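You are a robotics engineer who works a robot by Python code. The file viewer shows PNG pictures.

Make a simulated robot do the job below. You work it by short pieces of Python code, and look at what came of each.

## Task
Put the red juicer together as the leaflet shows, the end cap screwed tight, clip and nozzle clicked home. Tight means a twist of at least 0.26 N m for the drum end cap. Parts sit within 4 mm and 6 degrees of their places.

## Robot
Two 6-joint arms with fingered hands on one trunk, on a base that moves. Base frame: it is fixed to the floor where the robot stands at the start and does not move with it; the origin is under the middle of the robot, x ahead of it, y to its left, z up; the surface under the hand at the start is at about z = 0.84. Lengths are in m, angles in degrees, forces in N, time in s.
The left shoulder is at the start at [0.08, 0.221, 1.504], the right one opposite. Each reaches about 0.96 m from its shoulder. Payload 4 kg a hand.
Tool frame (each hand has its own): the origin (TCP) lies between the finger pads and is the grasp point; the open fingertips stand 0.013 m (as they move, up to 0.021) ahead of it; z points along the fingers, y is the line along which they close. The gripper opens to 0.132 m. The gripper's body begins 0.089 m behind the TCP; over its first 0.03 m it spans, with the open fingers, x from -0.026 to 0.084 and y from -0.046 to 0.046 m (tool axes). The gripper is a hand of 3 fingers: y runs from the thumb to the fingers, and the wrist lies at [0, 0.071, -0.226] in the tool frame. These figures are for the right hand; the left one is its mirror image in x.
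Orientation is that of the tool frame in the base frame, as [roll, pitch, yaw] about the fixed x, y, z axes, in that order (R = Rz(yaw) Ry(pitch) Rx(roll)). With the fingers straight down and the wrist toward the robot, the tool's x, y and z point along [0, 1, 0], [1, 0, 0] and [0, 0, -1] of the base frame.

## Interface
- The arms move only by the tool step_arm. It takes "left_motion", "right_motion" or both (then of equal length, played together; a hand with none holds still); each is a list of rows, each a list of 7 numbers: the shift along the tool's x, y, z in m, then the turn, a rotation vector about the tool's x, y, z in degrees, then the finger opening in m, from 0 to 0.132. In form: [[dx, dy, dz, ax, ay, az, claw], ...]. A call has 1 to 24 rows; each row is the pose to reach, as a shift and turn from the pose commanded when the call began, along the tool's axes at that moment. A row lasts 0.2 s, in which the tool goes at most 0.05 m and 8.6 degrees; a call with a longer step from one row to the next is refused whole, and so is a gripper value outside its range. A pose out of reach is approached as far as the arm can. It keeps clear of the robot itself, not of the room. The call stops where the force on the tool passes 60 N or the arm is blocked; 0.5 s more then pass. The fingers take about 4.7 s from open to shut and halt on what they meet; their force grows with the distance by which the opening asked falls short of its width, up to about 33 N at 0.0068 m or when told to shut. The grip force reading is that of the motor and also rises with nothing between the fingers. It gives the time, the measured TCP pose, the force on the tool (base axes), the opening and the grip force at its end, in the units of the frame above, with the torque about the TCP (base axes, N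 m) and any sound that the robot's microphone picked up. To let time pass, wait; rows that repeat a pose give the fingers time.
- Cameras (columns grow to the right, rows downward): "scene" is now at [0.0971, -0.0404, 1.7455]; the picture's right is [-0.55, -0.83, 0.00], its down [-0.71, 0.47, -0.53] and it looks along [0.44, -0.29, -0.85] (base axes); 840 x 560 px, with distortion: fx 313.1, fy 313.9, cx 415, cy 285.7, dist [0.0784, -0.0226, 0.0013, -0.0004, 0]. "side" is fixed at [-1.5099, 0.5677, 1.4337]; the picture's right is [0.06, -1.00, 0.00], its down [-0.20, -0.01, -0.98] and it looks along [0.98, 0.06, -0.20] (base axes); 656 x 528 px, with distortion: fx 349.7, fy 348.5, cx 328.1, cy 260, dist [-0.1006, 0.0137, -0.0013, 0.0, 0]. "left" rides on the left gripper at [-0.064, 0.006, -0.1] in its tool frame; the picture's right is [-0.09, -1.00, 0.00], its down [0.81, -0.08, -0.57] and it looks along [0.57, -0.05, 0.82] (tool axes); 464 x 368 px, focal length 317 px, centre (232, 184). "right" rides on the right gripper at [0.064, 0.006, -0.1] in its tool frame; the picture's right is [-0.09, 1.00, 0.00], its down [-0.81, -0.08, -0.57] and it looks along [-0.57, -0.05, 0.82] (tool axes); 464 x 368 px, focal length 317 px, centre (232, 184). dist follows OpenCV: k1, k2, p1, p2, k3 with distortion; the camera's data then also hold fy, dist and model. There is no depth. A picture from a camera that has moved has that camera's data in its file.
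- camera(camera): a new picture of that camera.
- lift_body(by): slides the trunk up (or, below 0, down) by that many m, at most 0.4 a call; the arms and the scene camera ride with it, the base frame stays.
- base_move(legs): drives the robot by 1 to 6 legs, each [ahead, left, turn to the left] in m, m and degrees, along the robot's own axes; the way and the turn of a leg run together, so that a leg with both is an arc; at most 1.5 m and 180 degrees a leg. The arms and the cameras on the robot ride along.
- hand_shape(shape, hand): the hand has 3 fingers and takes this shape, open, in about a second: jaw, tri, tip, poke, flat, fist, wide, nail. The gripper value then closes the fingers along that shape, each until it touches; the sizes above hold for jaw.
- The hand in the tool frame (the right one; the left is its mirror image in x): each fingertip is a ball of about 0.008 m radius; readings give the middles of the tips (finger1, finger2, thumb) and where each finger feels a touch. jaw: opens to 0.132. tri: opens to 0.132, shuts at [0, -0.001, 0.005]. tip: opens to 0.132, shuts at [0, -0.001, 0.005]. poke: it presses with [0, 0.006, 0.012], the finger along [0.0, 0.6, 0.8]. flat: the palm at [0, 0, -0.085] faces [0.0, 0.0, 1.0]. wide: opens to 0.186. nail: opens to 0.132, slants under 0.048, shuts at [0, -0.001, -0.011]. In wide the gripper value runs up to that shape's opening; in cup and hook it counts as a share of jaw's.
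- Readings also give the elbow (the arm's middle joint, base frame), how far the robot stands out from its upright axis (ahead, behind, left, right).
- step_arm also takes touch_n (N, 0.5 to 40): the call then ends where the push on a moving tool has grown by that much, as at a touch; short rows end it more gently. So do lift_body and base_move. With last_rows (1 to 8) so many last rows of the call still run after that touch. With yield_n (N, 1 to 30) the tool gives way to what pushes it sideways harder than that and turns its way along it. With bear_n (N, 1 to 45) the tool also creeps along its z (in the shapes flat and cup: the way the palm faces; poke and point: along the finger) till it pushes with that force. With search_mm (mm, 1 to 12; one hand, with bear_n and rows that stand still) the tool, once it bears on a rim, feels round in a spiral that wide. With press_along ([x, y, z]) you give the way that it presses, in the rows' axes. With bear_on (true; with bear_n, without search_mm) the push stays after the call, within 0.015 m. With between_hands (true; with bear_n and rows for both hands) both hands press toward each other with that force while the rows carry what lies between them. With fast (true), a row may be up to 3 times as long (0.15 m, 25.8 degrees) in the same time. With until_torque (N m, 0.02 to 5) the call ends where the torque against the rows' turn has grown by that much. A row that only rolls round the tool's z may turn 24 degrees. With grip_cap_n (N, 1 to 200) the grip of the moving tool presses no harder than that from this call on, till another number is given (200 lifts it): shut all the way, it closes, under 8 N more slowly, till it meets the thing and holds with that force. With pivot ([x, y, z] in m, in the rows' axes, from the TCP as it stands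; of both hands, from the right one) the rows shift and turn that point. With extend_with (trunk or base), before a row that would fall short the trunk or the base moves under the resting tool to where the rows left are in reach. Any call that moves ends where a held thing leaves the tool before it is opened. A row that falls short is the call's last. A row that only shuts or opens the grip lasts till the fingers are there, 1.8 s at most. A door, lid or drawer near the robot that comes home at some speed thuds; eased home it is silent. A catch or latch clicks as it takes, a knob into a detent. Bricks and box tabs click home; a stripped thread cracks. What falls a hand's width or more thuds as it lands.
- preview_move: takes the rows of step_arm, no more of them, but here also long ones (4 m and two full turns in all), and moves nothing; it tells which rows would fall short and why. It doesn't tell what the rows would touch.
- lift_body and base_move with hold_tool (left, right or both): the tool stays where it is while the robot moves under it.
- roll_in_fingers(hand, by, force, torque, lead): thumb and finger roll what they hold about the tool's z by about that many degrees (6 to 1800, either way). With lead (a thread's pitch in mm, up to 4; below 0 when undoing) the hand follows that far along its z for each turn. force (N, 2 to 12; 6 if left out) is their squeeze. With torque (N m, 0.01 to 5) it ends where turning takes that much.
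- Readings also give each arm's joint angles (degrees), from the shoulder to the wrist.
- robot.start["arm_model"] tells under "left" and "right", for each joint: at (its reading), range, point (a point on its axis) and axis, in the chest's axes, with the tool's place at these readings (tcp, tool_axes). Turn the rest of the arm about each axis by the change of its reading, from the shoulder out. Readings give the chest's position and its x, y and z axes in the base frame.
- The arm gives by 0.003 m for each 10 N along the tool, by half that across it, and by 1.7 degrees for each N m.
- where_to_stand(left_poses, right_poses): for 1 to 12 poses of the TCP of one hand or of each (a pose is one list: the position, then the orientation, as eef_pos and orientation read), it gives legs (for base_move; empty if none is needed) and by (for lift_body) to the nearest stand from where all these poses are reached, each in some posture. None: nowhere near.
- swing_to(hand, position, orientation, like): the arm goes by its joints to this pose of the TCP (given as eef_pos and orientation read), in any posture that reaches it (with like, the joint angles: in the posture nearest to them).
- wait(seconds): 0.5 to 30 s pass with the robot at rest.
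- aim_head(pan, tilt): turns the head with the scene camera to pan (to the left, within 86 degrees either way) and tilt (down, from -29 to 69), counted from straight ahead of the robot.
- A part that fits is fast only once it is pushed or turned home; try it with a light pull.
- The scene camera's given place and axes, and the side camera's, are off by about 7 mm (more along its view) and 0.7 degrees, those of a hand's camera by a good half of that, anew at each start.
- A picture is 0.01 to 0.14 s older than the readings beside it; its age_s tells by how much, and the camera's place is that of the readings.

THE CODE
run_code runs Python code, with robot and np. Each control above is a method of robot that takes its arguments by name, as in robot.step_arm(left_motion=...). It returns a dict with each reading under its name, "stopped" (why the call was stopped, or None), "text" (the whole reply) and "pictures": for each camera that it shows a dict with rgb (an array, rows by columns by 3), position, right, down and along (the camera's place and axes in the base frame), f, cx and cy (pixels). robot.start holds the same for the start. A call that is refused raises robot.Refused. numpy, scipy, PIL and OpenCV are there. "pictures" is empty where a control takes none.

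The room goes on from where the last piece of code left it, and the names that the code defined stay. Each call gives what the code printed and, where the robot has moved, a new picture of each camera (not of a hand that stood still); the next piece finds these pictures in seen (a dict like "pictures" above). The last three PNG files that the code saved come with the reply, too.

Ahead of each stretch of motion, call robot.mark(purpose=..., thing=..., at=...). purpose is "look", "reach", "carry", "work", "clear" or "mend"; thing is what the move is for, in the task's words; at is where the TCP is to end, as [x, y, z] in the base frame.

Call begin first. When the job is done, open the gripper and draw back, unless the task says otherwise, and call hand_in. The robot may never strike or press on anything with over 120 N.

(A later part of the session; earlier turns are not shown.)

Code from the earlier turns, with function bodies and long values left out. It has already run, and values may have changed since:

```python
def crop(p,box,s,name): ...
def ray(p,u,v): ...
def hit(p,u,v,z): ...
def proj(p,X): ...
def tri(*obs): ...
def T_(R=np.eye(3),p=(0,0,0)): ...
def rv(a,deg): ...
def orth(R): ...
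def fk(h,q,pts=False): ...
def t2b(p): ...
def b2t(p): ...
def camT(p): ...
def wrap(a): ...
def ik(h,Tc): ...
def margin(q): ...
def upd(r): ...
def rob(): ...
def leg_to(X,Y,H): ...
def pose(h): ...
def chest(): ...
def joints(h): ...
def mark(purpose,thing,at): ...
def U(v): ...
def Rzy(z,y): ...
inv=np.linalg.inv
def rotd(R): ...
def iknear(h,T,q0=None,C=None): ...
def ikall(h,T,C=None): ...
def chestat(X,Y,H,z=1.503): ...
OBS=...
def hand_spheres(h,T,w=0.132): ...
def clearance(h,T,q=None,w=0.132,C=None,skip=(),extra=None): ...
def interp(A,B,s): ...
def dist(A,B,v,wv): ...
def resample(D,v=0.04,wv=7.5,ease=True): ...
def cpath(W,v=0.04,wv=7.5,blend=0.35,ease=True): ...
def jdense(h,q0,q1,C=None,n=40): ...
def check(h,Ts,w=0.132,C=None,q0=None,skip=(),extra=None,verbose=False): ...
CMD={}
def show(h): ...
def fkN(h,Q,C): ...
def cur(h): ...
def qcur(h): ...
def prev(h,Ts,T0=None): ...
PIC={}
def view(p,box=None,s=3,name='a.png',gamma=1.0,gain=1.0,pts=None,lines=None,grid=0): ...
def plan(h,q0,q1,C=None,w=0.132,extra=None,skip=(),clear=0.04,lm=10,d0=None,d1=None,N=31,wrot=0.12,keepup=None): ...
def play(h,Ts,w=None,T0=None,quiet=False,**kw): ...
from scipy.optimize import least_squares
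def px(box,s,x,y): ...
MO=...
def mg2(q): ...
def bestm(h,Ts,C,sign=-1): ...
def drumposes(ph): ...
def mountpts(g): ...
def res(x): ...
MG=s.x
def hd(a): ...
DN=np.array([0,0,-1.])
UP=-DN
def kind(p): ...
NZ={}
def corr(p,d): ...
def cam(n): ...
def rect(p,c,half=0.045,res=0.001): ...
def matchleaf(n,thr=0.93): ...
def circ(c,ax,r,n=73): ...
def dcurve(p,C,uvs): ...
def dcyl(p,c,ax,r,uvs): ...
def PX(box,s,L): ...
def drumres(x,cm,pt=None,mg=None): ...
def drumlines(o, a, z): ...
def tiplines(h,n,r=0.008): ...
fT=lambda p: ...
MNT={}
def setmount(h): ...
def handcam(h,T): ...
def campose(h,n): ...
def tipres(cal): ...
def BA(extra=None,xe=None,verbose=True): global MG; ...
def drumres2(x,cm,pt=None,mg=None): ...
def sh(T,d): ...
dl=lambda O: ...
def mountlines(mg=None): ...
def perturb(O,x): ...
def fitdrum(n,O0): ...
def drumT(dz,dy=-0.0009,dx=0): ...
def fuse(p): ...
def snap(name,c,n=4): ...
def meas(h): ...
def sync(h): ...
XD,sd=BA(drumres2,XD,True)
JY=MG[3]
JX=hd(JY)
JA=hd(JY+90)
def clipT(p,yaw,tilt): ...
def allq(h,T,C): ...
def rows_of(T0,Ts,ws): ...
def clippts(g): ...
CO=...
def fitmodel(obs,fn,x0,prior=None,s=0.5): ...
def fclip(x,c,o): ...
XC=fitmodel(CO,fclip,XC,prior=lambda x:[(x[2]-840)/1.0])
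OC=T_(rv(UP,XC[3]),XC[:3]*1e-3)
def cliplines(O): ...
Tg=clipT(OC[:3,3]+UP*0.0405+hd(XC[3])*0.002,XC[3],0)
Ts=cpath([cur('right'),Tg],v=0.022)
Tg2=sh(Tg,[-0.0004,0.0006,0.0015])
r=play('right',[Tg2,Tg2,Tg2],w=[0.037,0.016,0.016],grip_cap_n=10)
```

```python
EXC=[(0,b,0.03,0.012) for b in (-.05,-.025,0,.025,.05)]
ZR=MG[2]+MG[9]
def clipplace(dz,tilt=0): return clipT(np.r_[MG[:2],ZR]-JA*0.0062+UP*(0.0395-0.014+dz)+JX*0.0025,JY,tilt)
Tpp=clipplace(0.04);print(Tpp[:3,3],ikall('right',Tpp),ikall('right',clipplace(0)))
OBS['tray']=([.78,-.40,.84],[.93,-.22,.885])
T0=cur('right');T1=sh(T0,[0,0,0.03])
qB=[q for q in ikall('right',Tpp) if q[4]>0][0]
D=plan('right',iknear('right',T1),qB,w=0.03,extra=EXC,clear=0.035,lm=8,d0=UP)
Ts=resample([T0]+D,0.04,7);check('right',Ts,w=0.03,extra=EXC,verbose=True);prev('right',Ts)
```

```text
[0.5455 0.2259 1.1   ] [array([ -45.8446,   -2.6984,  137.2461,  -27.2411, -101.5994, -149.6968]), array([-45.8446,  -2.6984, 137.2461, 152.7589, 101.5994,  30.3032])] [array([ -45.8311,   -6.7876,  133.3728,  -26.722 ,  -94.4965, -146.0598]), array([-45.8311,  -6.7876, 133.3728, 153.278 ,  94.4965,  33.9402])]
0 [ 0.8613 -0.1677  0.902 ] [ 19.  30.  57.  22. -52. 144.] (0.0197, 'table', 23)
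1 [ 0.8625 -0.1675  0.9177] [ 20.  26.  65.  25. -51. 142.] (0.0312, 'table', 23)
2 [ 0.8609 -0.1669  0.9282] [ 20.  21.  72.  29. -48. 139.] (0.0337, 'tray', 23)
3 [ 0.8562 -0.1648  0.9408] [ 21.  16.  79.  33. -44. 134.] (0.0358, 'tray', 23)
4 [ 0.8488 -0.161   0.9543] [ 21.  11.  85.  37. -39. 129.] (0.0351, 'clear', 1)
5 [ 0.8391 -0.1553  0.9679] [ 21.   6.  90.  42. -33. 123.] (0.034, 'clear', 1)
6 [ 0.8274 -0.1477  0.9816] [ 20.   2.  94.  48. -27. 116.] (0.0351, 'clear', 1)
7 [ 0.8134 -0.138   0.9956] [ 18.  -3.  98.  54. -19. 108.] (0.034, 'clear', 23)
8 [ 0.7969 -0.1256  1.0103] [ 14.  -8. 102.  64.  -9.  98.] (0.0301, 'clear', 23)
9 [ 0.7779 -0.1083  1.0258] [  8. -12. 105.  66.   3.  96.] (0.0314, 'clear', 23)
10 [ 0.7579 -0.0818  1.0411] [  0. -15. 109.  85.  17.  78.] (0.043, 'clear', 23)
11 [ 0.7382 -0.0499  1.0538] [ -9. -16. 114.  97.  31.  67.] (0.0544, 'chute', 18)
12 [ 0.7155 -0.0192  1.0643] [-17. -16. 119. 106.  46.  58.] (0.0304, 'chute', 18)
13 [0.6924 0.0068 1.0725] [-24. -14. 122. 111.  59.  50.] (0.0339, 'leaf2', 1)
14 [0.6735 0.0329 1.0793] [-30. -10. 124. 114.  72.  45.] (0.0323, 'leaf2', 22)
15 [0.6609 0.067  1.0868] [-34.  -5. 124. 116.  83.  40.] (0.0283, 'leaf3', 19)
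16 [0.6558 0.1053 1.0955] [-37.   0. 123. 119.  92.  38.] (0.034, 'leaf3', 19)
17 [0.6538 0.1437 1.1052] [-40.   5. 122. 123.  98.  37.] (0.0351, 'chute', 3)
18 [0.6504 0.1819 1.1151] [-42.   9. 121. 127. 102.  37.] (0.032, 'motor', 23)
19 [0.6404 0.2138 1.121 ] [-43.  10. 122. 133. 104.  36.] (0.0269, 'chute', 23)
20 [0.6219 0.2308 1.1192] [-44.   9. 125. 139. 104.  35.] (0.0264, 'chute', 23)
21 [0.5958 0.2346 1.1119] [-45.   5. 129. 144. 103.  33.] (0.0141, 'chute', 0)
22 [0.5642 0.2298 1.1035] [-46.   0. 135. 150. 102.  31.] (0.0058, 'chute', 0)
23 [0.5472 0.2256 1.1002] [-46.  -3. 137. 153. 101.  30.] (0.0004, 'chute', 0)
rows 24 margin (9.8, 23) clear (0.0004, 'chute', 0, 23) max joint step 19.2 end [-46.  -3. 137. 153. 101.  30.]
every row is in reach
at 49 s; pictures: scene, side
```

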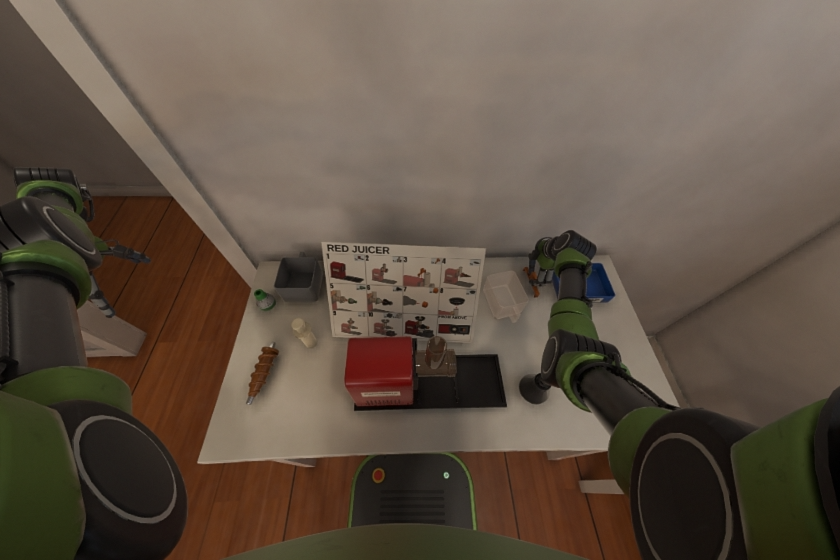

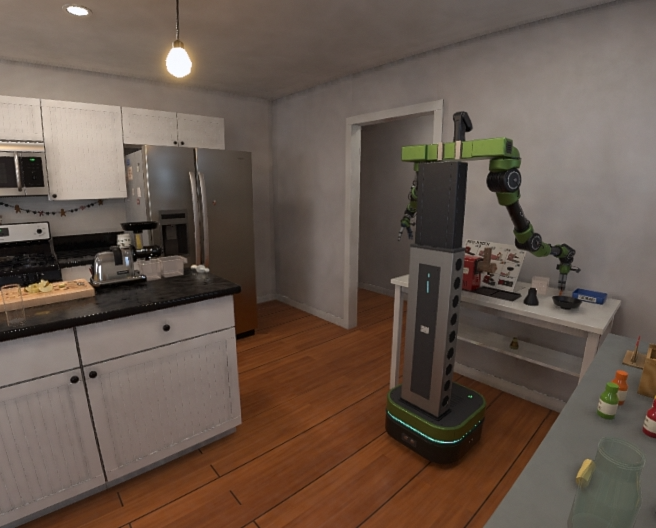

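```python
def resampleq(h,D,v=0.04,wv=7.5,jq=11,C=None,q0=None):
    q=joints(h) if q0 is None else q0;Q=[]
    for T in D: q=iknear(h,T,q,C);Q.append(q)
    Q=np.array(Q);d=np.array([dist(a,b,v,wv) for a,b in zip(D[:-1],D[1:])])
    dq=np.abs(np.diff(Q,axis=0))[:,[0,1,2,4]].max(1)/jq
    cs=np.r_[0,np.cumsum(np.maximum(d,dq)+1e-9)];n=int(np.ceil(cs[-1]+1));sp=np.ones(n);sp[0]=sp[-1]=0.5;out=[]
    for s in np.cumsum(sp)/sp.sum()*cs[-1]:
        i=min(len(D)-2,np.searchsorted(cs,s)-1);out.append(interp(D[i],D[i+1],min(1,(s-cs[i])/(cs[i+1]-cs[i]))))
    return out
Tpp=sh(clipplace(0.05),[0,0.012,0]);qB=[q for q in ikall('right',Tpp) if q[4]>0][0]
keep=OBS['clear'];OBS['clear']=([.72,-.11,.84],[.86,0,.96])
D=plan('right',iknear('right',T1),qB,w=0.03,extra=EXC,clear=0.045,lm=8,d0=UP,d1=[-1,0,-0.5]);OBS['clear']=keep
Ts=resampleq('right',[T0]+D,0.035,7);check('right',Ts,w=0.03,extra=EXC,verbose=True);prev('right',Ts)
```

```text
0 [ 0.8611 -0.1678  0.8991] [ 19.  30.  57.  23. -51. 144.] (0.0169, 'table', 23)
1 [ 0.8628 -0.1688  0.9221] [ 20.  27.  65.  24. -53. 143.] (0.0331, 'tray', 23)
2 [ 0.8617 -0.1702  0.9404] [ 21.  22.  73.  29. -51. 140.] (0.0341, 'tray', 23)
3 [ 0.8572 -0.1699  0.9596] [ 22.  18.  80.  33. -48. 137.] (0.0404, 'tray', 23)
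4 [ 0.8501 -0.1679  0.978 ] [ 22.  13.  87.  37. -45. 132.] (0.0503, 'wall', 19)
5 [ 0.8414 -0.1641  0.9946] [ 22.   9.  93.  41. -40. 127.] (0.0547, 'clear', 22)
6 [ 0.8317 -0.1586  1.0094] [ 22.   4.  97.  45. -34. 122.] (0.0558, 'clear', 23)
7 [ 0.8212 -0.1514  1.0231] [ 21.  -0. 101.  49. -27. 115.] (0.0574, 'clear', 23)
8 [ 0.8097 -0.1422  1.0367] [ 18.  -5. 104.  55. -19. 108.] (0.06, 'clear', 23)
9 [ 0.7967 -0.1302  1.0511] [ 15.  -9. 107.  63.  -9.  99.] (0.0645, 'clear', 23)
10 [ 0.7833 -0.1154  1.0657] [ 10. -12. 109.  53.   1. 108.] (0.0715, 'clear', 23)
11 [ 0.7701 -0.0972  1.0796] [  4. -14. 112.  75.  12.  87.] (0.0816, 'clear', 23)
12 [ 0.7573 -0.0756  1.0924] [ -3. -15. 115.  84.  23.  79.] (0.0778, 'leaf3', 13)
13 [ 0.7438 -0.0517  1.104 ] [-10. -15. 118.  91.  33.  71.] (0.0565, 'chute', 18)
14 [ 0.7288 -0.0282  1.1145] [-17. -15. 121.  95.  44.  64.] (0.04, 'chute', 18)
15 [ 0.7127 -0.006   1.1238] [-23. -13. 123.  98.  54.  58.] (0.0397, 'chute', 18)
16 [0.6966 0.0164 1.1317] [-29. -11. 124.  99.  65.  52.] (0.043, 'leaf3', 21)
17 [0.6821 0.0437 1.1379] [-35.  -7. 124. 100.  76.  47.] (0.0384, 'leaf3', 20)
18 [0.6721 0.0757 1.142 ] [-39.  -2. 123. 102.  85.  44.] (0.0419, 'leaf3', 19)
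19 [0.6664 0.1089 1.1449] [-42.   2. 122. 104.  91.  42.] (0.044, 'leaf3', 19)
20 [0.6622 0.1423 1.1473] [-45.   6. 121. 107.  97.  41.] (0.0446, 'leaf3', 19)
21 [0.6575 0.1758 1.1489] [-46.  10. 121. 112. 100.  40.] (0.0448, 'leaf3', 19)
22 [0.65   0.2048 1.1483] [-47.  11. 121. 117. 103.  39.] (0.0405, 'chute', 23)
23 [0.6389 0.2252 1.1447] [-48.  12. 123. 123. 104.  38.] (0.0377, 'chute', 23)
24 [0.624  0.2375 1.1381] [-48.  11. 125. 130. 105.  37.] (0.0365, 'chute', 23)
25 [0.6055 0.2427 1.1298] [-48.   8. 128. 136. 105.  36.] (0.029, 'chute', 0)
26 [0.5839 0.2429 1.121 ] [-48.   5. 131. 142. 104.  34.] (0.0215, 'chute', 0)
27 [0.5599 0.2398 1.1133] [-48.   2. 135. 148. 104.  31.] (0.0157, 'chute', 0)
28 [0.5472 0.2376 1.1101] [-47.  -0. 137. 151. 103.  30.] (0.0124, 'chute', 0)
rows 29 margin (10.2, 24) clear (0.0124, 'chute', 0, 28) max joint step 22.0 end [-47.  -0. 137. 151. 103.  30.]
every row is in reach
at 49 s; pictures: scene, side
```

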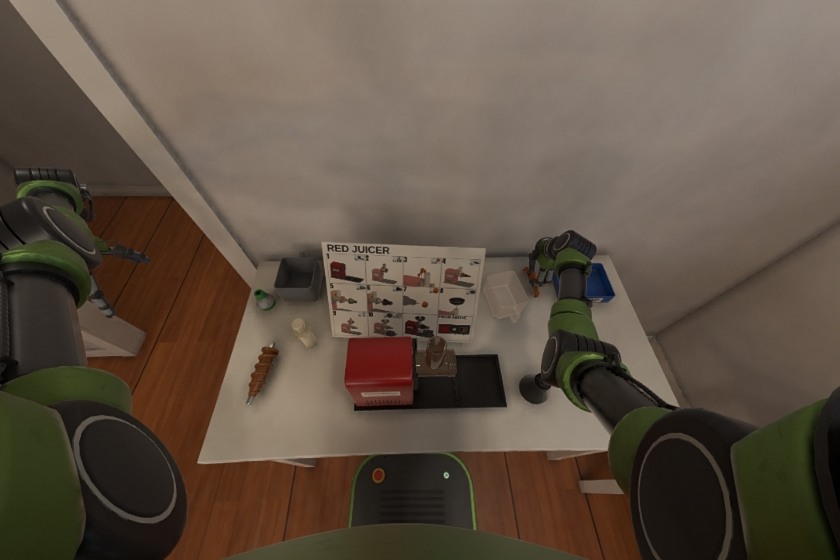

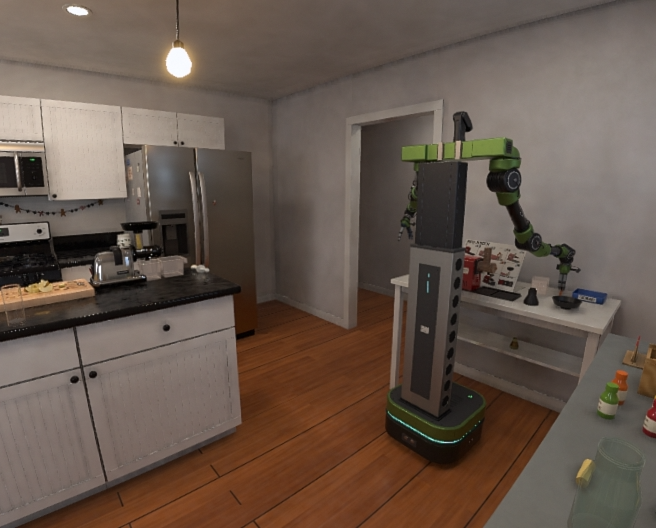

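```python
mark('carry','clip',clipplace(0)[:3,3])
r=play('right',Ts[:1]);print(r['right_fingertips'])
if not r['bad'] and r['right_width']>0.022 and r['right_grip_force']>5:
    r=play('right',Ts[1:14]);print(r['right_fingertips'])
snap('c5','right',3)
```

```text
right t 49.6 stopped: None | p [ 0.8622 -0.1671  0.8976] z [ 0.003  0.004 -1.   ] y [-0.994 -0.111 -0.003] | F [0.  0.7 0.4] M [ 0.04  0.03 -0.02] w 0.0247 g 7.3 q [ 19.3  29.2  58.   22.1 -52.2 144.7]
   > right_touch: [[0.0067, 0.017, 0.0047], [-0.0053, 0.0173, 0.0039], [-0.0002, -0.012, 0.0031]]
   > right joints allow a turn about the tool's z of: [20.0, -60.0]
   err [ 1.1  0.7 -1.5] [ 0.21  0.04 -0.41]
[[0.0114, 0.0203, 0.005], [-0.0123, 0.0162, 0.0041], [0.0001, -0.0192, 0.003]]
right t 52.8 stopped: None | p [ 0.7433 -0.0504  1.1012] z [ 0.725 -0.482 -0.492] y [-0.521  0.083 -0.849] | F [ 1.1  1.  -0.5] M [-0.04  0.01 -0.02] w 0.0216 g 10.1 q [-10.6 -15.7 118.2  90.8  34.1  71.3]
   > right_touch: [[0.0064, 0.0192, 0.0053], [-0.0042, 0.0151, 0.0031], [0.0, -0.0113, 0.003]]
   > right joints allow a turn about the tool's z of: [140.0, -20.0]
   err [-0.5  1.3 -2.8] [ 0.22  0.03 -0.03]
[[0.0114, 0.0216, 0.0063], [-0.0117, 0.0146, 0.0038], [-0.0005, -0.0167, 0.0031]]
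at 53 s; pictures: scene, right, side
```

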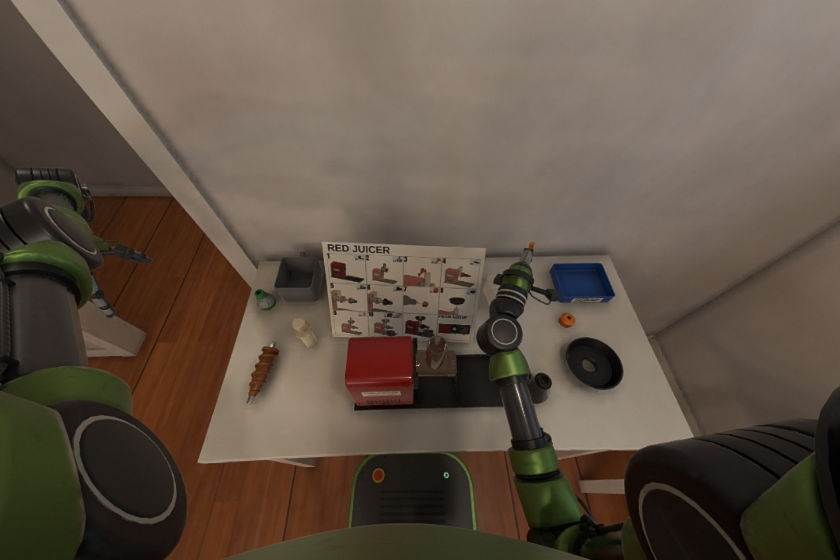

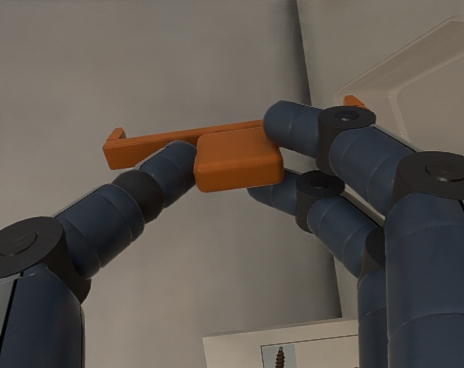

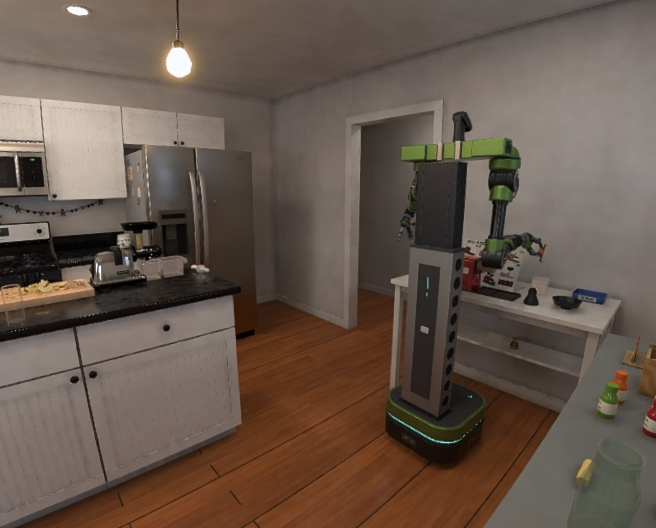

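```python
mark('carry','clip',clipplace(0)[:3,3])
r=play('right',Ts[14:],grip_cap_n=7);print(r['right_fingertips'])
snap('c6','right',4)
view(cam('c6'),(80,30,400,240),4.8,'a.png',gamma=0.6,lines=mountlines())
```

```text
right t 56.2 stopped: None | p [0.5473 0.2401 1.1086] z [ 0.01  0.   -1.  ] y [-1.    -0.007 -0.01 ] | F [ 0.3 -0.  -0.6] M [ 0.05 -0.01  0.02] w 0.022 g 7.1 q [-48.3  -0.5 136.9 150.9 103.8  31.1]
   > right_touch: [[0.0067, 0.018, 0.0051], [-0.0049, 0.0164, 0.0032], [0.0003, -0.011, 0.0036]]
   > right joints allow a turn about the tool's z of: [20.0, -10.0]
   err [ 0.1  2.5 -1.5] [ 0.01 -0.22 -0.13]
[[0.012, 0.0221, 0.0051], [-0.0117, 0.0146, 0.0038], [-0.0005, -0.0183, 0.003]]
at 56 s; pictures: scene, right, side, a.png
```

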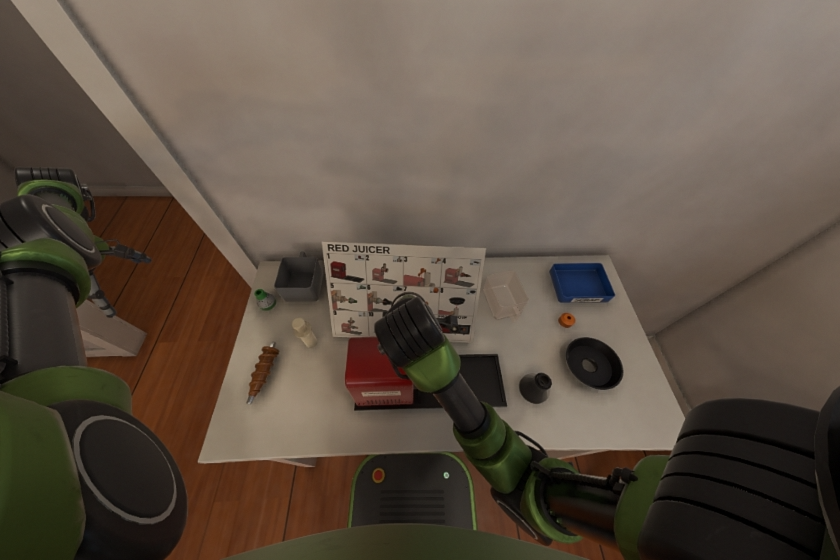

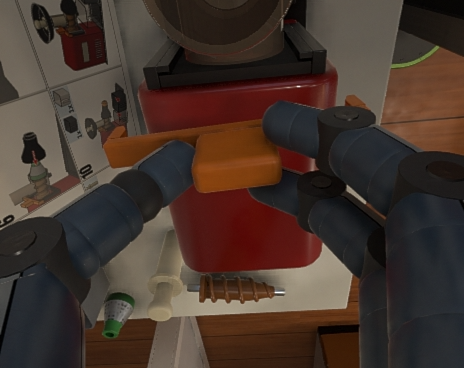

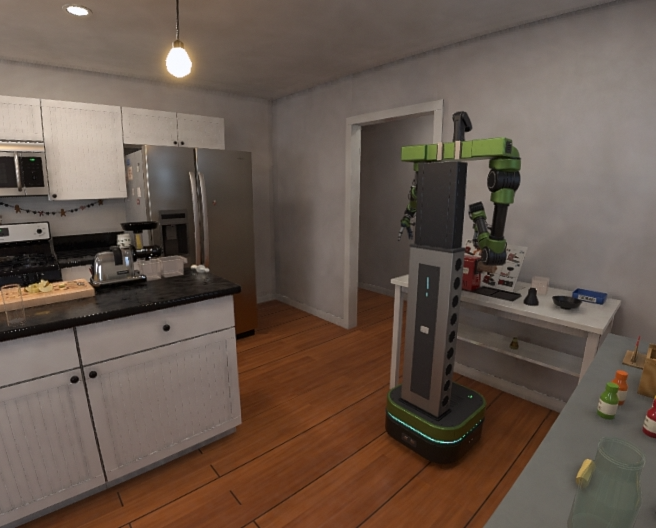

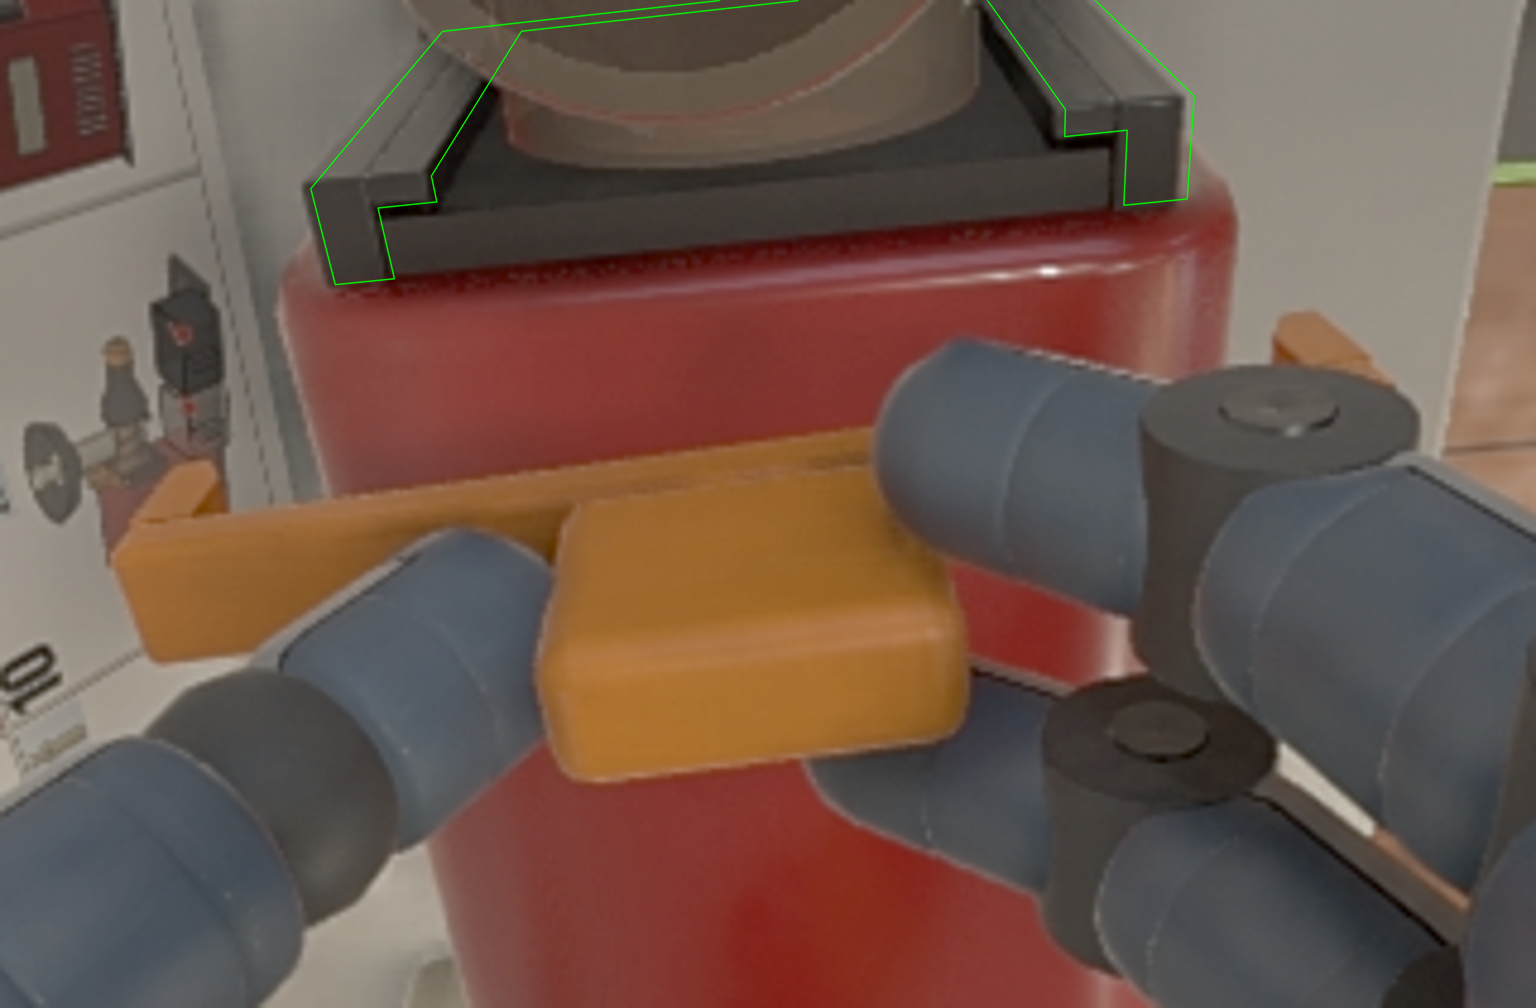

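```python
MO['c6']={k:px((80,30),4.8,*v) for k,v in dict(fof=(304,185),fob=(331,290),fib=(389,282),flf=(428,173),fjf=(364,180),nlf=(1056,104),njf=(1118,101),nof=(1182,96),nob=(1176,203),nib=(1115,210),nsc=(1117,132)).items()}
print(matchleaf('c6',0.93),matchleaf('d8',0.93))
XD,sd=BA(drumres2,XD,False);print(NZ['c6'],NZ['d8'])
CO['c3']={k:px((80,70),4.5,*v) for k,v in dict(ofr=(151,228),ifr=(181,226),bfr=(86,322),onr=(1238,116),inr=(1203,119),tfl=(510,570),tnl=(892,538)).items()}
XC=fitmodel(CO,fclip,XC,prior=lambda x:[(x[2]-840)/1.0])
def fitpose(c,O0,m,o,pr=(3,3,3,3,3,3)):
    f=lambda x:np.r_[(proj(c,[(perturb(O0,x)@np.r_[m[k],1])[:3] for k in o])-list(o.values())).ravel()/0.5,x/np.array(pr)]
    s=least_squares(f,np.zeros(6));print(s.x.round(2),(s.fun[:-6]*.5).round(1));return perturb(O0,s.x)
OC=T_(rv(UP,XC[3]),XC[:3]*1e-3);GC=inv(campose('right','c4'))@OC
o6={k:px((80,30),4.8,*v) for k,v in dict(ofr=(172,467),ifr=(211,461),bfr=(110,560),bfl=(153,664),onr=(1317,310),inr=(1280,315),tfl=(562,786),tnl=(968,738)).items()}
O6=fitpose(cam('c6'),campose('right','c6')@GC,clippts(XC[4:]*1e-3),o6)
def truepose(h,n): return fT(corr(PIC[n],NZ.get(n,np.zeros(6))))@inv(MNT[h])
GC=inv(truepose('right','c6'))@O6;print(O6[:3,3],rotd(O6[:3,:3]));print(GC)
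```

```text
[] [('L22', -0.5, 0.9), ('L30', -0.7, 1.3), ('L31', -0.6, 1.1), ('L32', -0.3, 1.1)]
scene [ 4.23  2.87 -0.5   0.3   0.26 -0.2 ] +- [2.42 2.25 1.66 0.14 0.15 0.09]
right [ 1.86  1.71  5.32  0.01 -0.13  0.37] +- [0.27 0.26 0.45 0.06 0.06 0.08]
left [-0. -0. -0.  0. -0.  0.] +- [2.2  2.2  3.   0.25 0.25 0.25]
mount [ 0.543   0.2324  0.995   0.4471  0.0407  0.0475  0.0341  0.0111  0.0082  0.0395 -0.0407 -0.0481] +- [0.0003 0.0004 0.0005 0.1258]
[ 0.4287 -0.0013 -0.3708  0.0136  0.0348  0.0103] [ 0.538   0.2091 -0.4237 -0.0079  0.0402  0.0355]
[ 858.61 -168.88  840.14    6.82   54.12    5.64   19.93   14.72    5.39   47.91   50.59] 
+- [0.31 0.34 0.7  0.09 0.2  0.1  0.39 0.09 0.11 0.4  0.26] max res px 1.4 nz 0.37
[-0.31  2.43  0.84  3.07 -1.13  1.69] [ 1.  -0.2  0.3  0.  -0.5 -1.2 -0.2  1.  -0.1 -0.2 -0.5 -0.1 -0.3  0.5  0.4  0. ]
[0.5442 0.2407 1.0694] [ 2.9556 -1.5352  2.4408]
[[-0.0361 -0.998   0.0514 -0.0019]
 [-0.9992  0.037   0.0157  0.0033]
 [-0.0176 -0.0508 -0.9986  0.04  ]
 [ 0.      0.      0.      1.    ]]
at 56 s; pictures: none, as the robot has not moved
```

```python
JY=MG[3];JX=hd(JY);JA=hd(JY+90);ZR=MG[2]+MG[9]
def clipat(dz,dy=-0.0064,dx=0): return T_(rv(UP,JY),np.r_[MG[:2],ZR+dz]+JA*dy+JX*dx)@inv(GC)
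CMD['right']=truepose('right','c6')
Ts=cpath([cur('right'),clipat(0.018,-0.007),clipat(0.003,-0.0068)],v=0.008,wv=2,ease=False);check('right',Ts,w=0.025)
mark('carry','clip',clipat(-0.0155)[:3,3])
r=play('right',Ts,touch_n=3)
snap('c7','right',4);O=campose('right','c7')@GC;print(O[:3,3]-np.r_[MG[:2],ZR],rotd(O[:3,:3]))
view(cam('c7'),(80,30,400,240),4.8,'a.png',gamma=0.6,lines=mountlines()+cliplines(O))
```

```text
rows 5 margin (11.2, 0) clear (0.0009, 'chute', 0, 3) max joint step 1.2 end [-47.  -3. 133. 150. 101.  32.]
right t 58.2 stopped: None | p [0.5485 0.2251 1.0795] z [-0.019 -0.048 -0.999] y [-0.999  0.029  0.017] | F [0.4 0.1 0.1] M [ 0.01 -0.03 -0.03] w 0.022 g 7.5 q [-47.2  -2.9 133.6 150.1 101.6  32.5]
   > right_touch: [[0.0066, 0.018, 0.0053], [-0.0048, 0.0157, 0.0029], [0.0, -0.0108, 0.0046]]
   > right joints allow a turn about the tool's z of: [30.0, -20.0]
   err [ 1.6 -0.6  2.1] [0.15 0.09 0.02]
[ 0.0022 -0.0073  0.0048] [0.1673 0.0741 0.487 ]
at 58 s; pictures: scene, right, side, a.png
```

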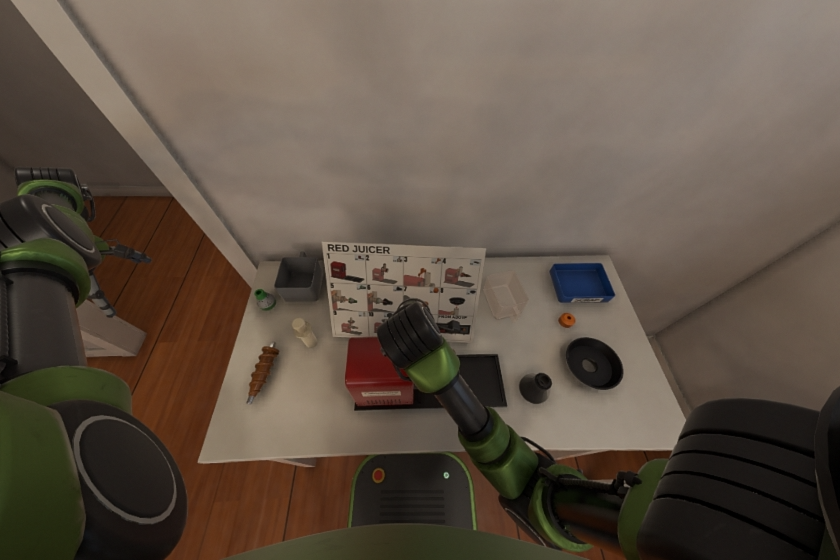

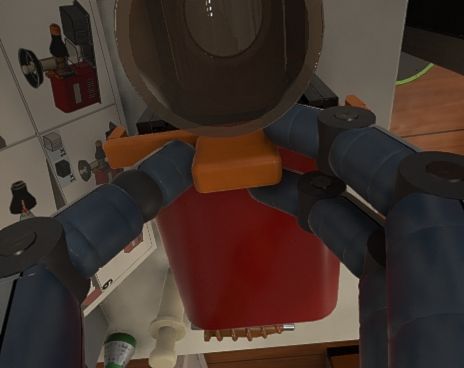

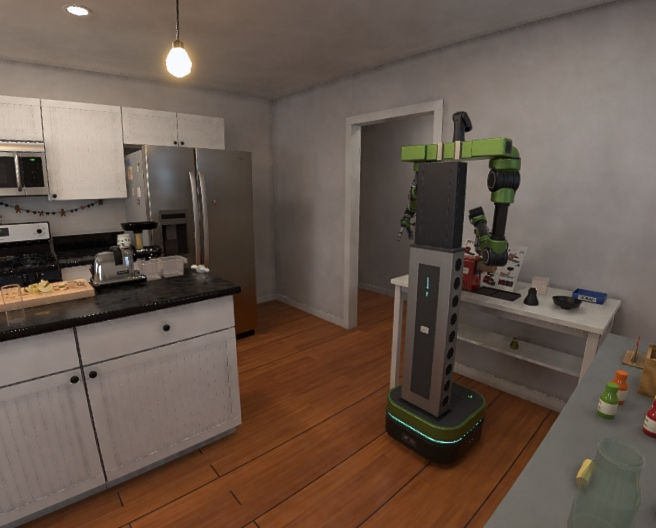

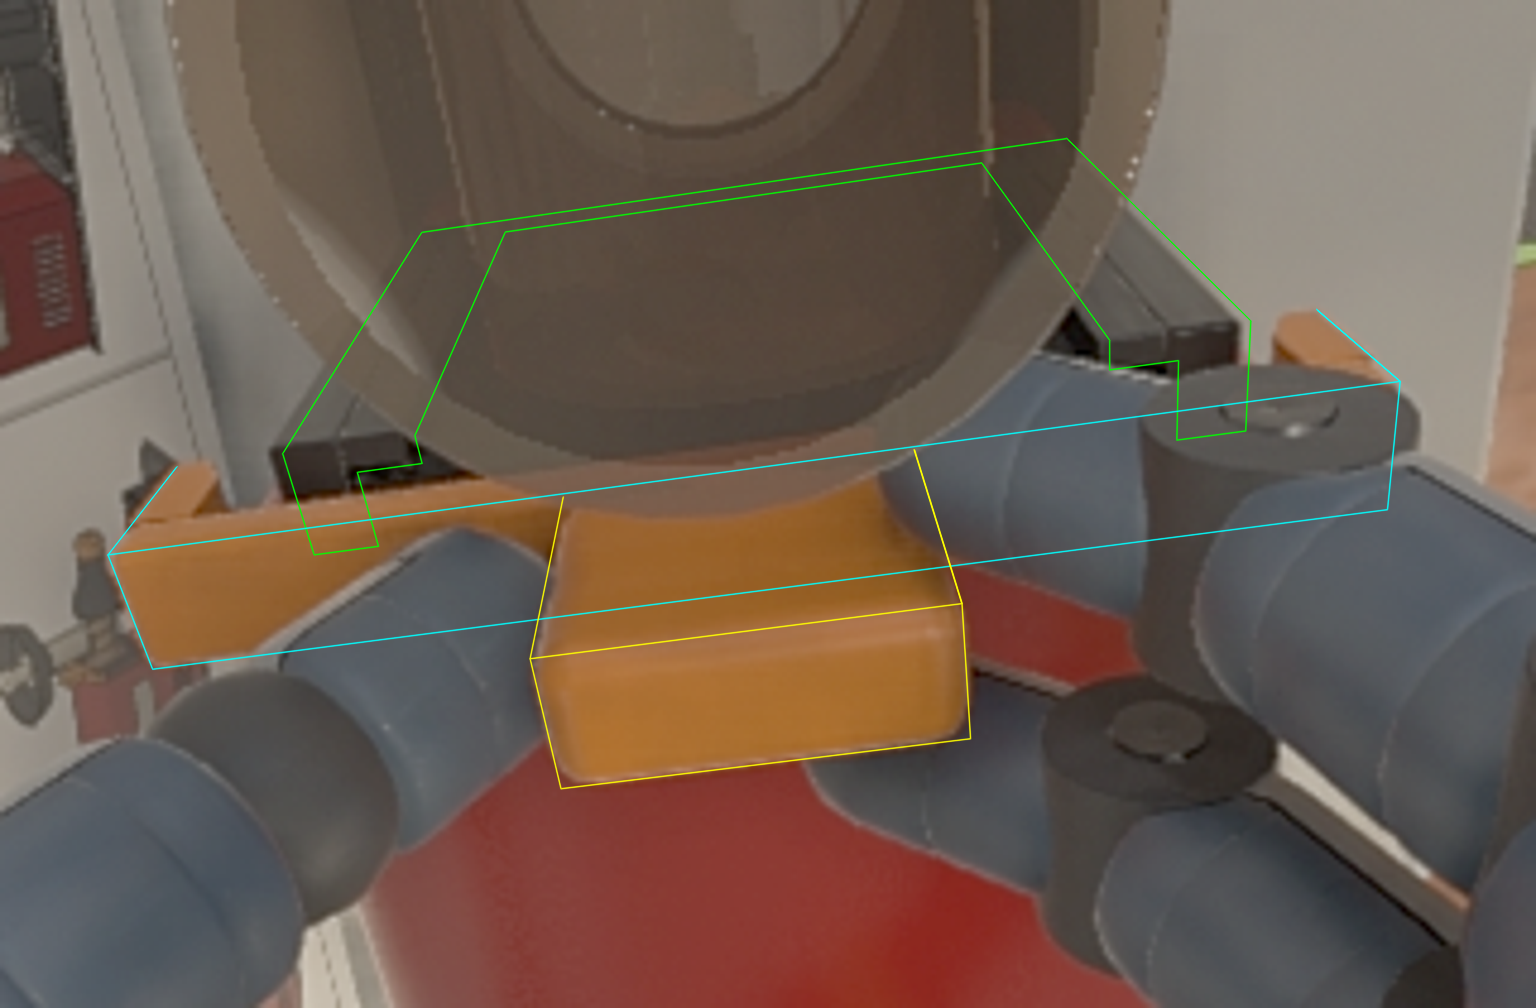

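```python
T0=cur('right');d=np.array([-0.0012,0.0009,0])
Ts=[sh(T0,d+DN*z) for z in (0.003,0.007,0.011,0.014,0.016,0.018,0.020,0.022,0.024,0.026)]
mark('work','clip',Ts[6][:3,3])
r=play('right',Ts,touch_n=12);print(r['right_fingertips'])
snap('c8','right',4);O=campose('right','c8')@GC;print(O[:3,3]-np.r_[MG[:2],ZR],rotd(O[:3,:3]))
view(cam('c8'),(80,30,400,240),4.8,'a.png',gamma=0.6,lines=mountlines()+cliplines(O))
```

```text
right t 60.7 stopped: stopped in row 10 (right hand): the force on the tool changed by as much as was asked; the commanded pose now lies on the row's line, as far along as the tool got | p [0.5469 0.227  1.0604] z [-0.019 -0.05  -0.999] y [-1.     0.025  0.017] | F [ 0.3 -4.6  1.9] M [-0.04 -0.01  0.04] w 0.0236 g 6.9 q [-47.6  -4.6 131.6 150.2  98.6  34.4]
   > right_touch: [[0.0074, 0.0178, 0.0051], [-0.0043, 0.016, 0.0035], [-0.0005, -0.0116, 0.0028]]
   > right joints allow a turn about the tool's z of: [30.0, -20.0]
   > heard: snap
   > stopped in row 10 (right hand): the force on the tool changed by as much as was asked; the commanded pose now lies on the row's line, as far along as the tool got
   err [1.2 0.5 9. ] [0.05 0.1  0.22]
[[0.012, 0.0221, 0.0051], [-0.0127, 0.0149, 0.0034], [-0.0005, -0.0183, 0.003]]
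[ 0.0008 -0.0066 -0.0142] [-0.0034  0.0685  0.6393]
at 61 s; pictures: scene, right, side, a.png
```

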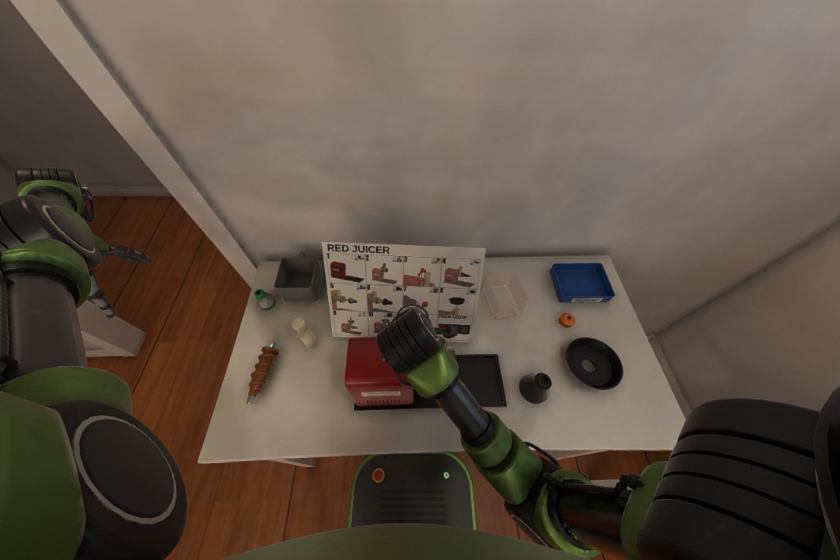

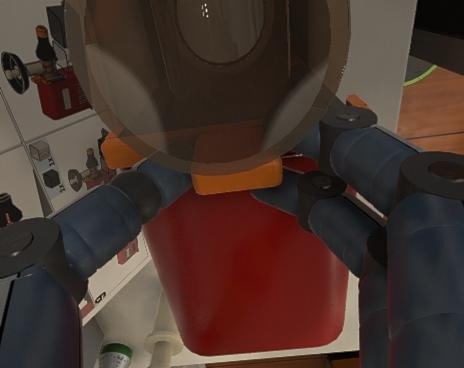

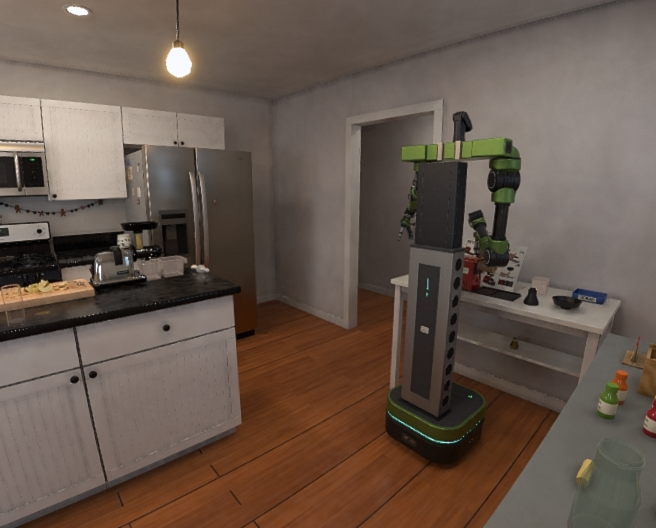

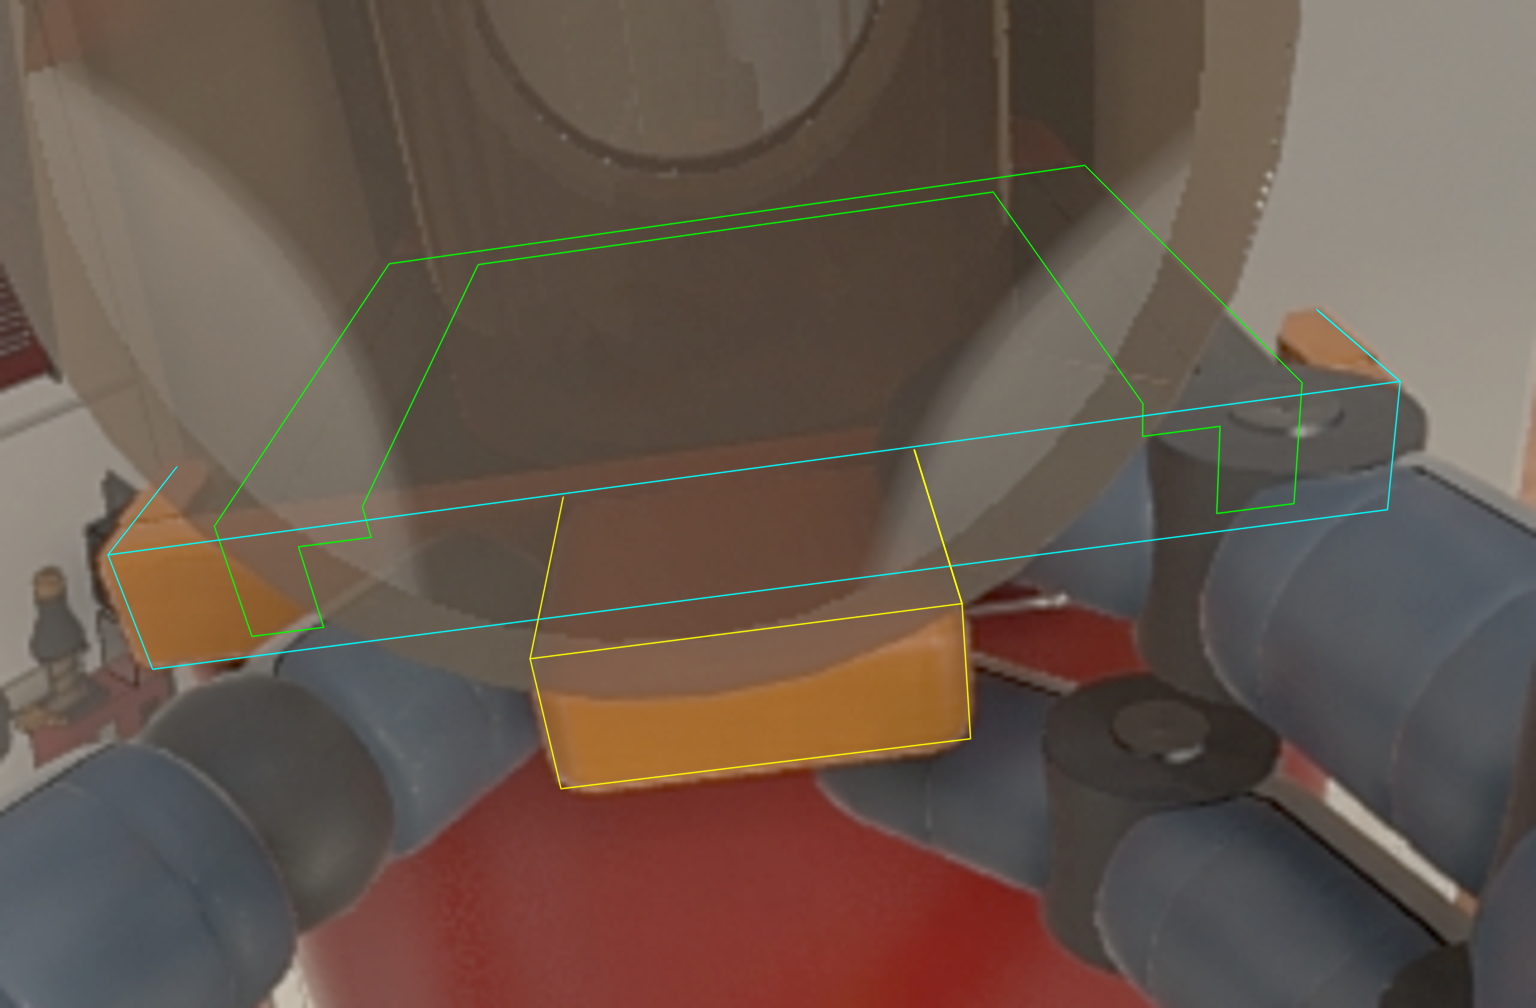

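```python
T0=sync('right')
mark('work','clip',T0[:3,3]+UP*0.002)
r=play('right',[sh(T0,[0,-0.0005,0.001]),sh(T0,[0,-0.0006,0.002]),sh(T0,[0,-0.0006,0.003])],touch_n=5)
def screwT(ph,Y=0.084): return T_(Rzy(JA,-JX*np.cos(np.radians(ph))+UP*np.sin(np.radians(ph))),MG[:3]-JA*(MG[1]-Y))
def ranges(h,C,Y=0.084,m=8):
    out={}
    for sign in (-1,1):
        ok=[];last=None;runs=[]
        for ph in range(-90,271,10):
            s=[q for q in ik(h,inv(C)@screwT(ph,Y)) if q[4]*sign>=0 and mg2(q)>m]
            if s and last is not None and np.abs(s[0]-last).max()<60: runs[-1][1]=ph
            elif s: runs.append([ph,ph])
            last=s[0] if s else None
        out['A' if sign<0 else 'B']=runs
    return out
for st in [(0.19,0.24,-1.6,1.489),(0.19,0.0,0,1.489),(0.19,-0.1,0,1.489),(0.19,-0.1,0,1.35),(0.1,-0.1,0,1.35),(0.1,0,0,1.35),(0.05,0,0,1.3),(0.19,-0.1,0,1.25),(0.15,-0.15,0,1.4),(0.15,-0.1,-20,1.4)]:
    C=chestat(*st);print(st,'R',ranges('right',C),'L',ranges('left',C,0.015),ranges('left',C,0.085))
```

```text
right t 61.6 stopped: None | p [0.5467 0.2272 1.0606] z [-0.019 -0.05  -0.999] y [-1.     0.025  0.017] | F [ 1.  -1.8 -3.5] M [-0.01 -0.01  0.03] w 0.0234 g 6.9 q [-47.5  -4.6 131.8 150.2  98.7  34.4]
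   > right_touch: [[0.0063, 0.0178, 0.0051], [-0.0051, 0.0157, 0.0031], [-0.0005, -0.0105, 0.003]]
   > right joints allow a turn about the tool's z of: [30.0, -20.0]
   err [-1.1  1.9 -2.6] [0.05 0.03 0.03]
(0.19, 0.24, -1.6, 1.489) R {'A': [[-50, -10], [40, 80]], 'B': [[-50, 80]]} L {'A': [], 'B': []} {'A': [], 'B': []}
(0.19, 0.0, 0, 1.489) R {'A': [[-90, -30], [70, 140], [250, 270]], 'B': [[-90, -30], [70, 140], [250, 270]]} L {'A': [], 'B': []} {'A': [], 'B': []}
(0.19, -0.1, 0, 1.489) R {'A': [[-90, -50], [-10, 10], [20, 270]], 'B': [[-90, 170], [230, 270]]} L {'A': [], 'B': [[10, 30]]} {'A': [[-20, -10], [40, 50]], 'B': [[-20, 50]]}
(0.19, -0.1, 0, 1.35) R {'A': [[-90, -20], [0, 270]], 'B': [[-90, 20], [40, 140], [190, 270]]} L {'A': [], 'B': []} {'A': [[-40, -40], [10, 20]], 'B': [[-40, 20]]}
(0.1, -0.1, 0, 1.35) R {'A': [[-90, -20], [0, 150], [200, 270]], 'B': [[-90, 150], [200, 270]]} L {'A': [[-50, -30], [10, 30]], 'B': [[-50, 30]]} {'A': [[-60, -30], [10, 40]], 'B': [[-60, 40]]}
(0.1, 0, 0, 1.35) R {'A': [[-90, -20], [0, 110], [230, 270]], 'B': [[-90, 110], [230, 270]]} L {'A': [], 'B': [[-10, 10]]} {'A': [[-40, -30], [20, 30]], 'B': [[-40, 30]]}
(0.05, 0, 0, 1.3) R {'A': [[-90, -30], [0, 100], [230, 270]], 'B': [[-90, 100], [230, 270]]} L {'A': [[-40, -30], [20, 20]], 'B': [[-40, 20]]} {'A': [[-50, -40], [10, 30]], 'B': [[-50, 30]]}
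(0.19, -0.1, 0, 1.25) R {'A': [[-90, -30], [-20, 130], [160, 270]], 'B': [[-90, -10], [60, 120], [170, 270]]} L {'A': [[-60, -60], [-10, 0]], 'B': [[-60, 0]]} {'A': [[-80, -50], [-10, 10]], 'B': [[-80, 10]]}
(0.15, -0.15, 0, 1.4) R {'A': [[-90, -10], [10, 270]], 'B': [[-90, 150], [210, 270]]} L {'A': [[-40, -20], [20, 40]], 'B': [[-40, 40]]} {'A': [[-60, -20], [20, 50]], 'B': [[-60, 50]]}
(0.15, -0.1, -20, 1.4) R {'A': [[-90, -10], [10, 160], [210, 270]], 'B': [[-90, 160], [210, 270]]} L {'A': [], 'B': []} {'A': [[-30, -30], [20, 30]], 'B': [[-30, 30]]}
at 62 s; pictures: scene, side
```

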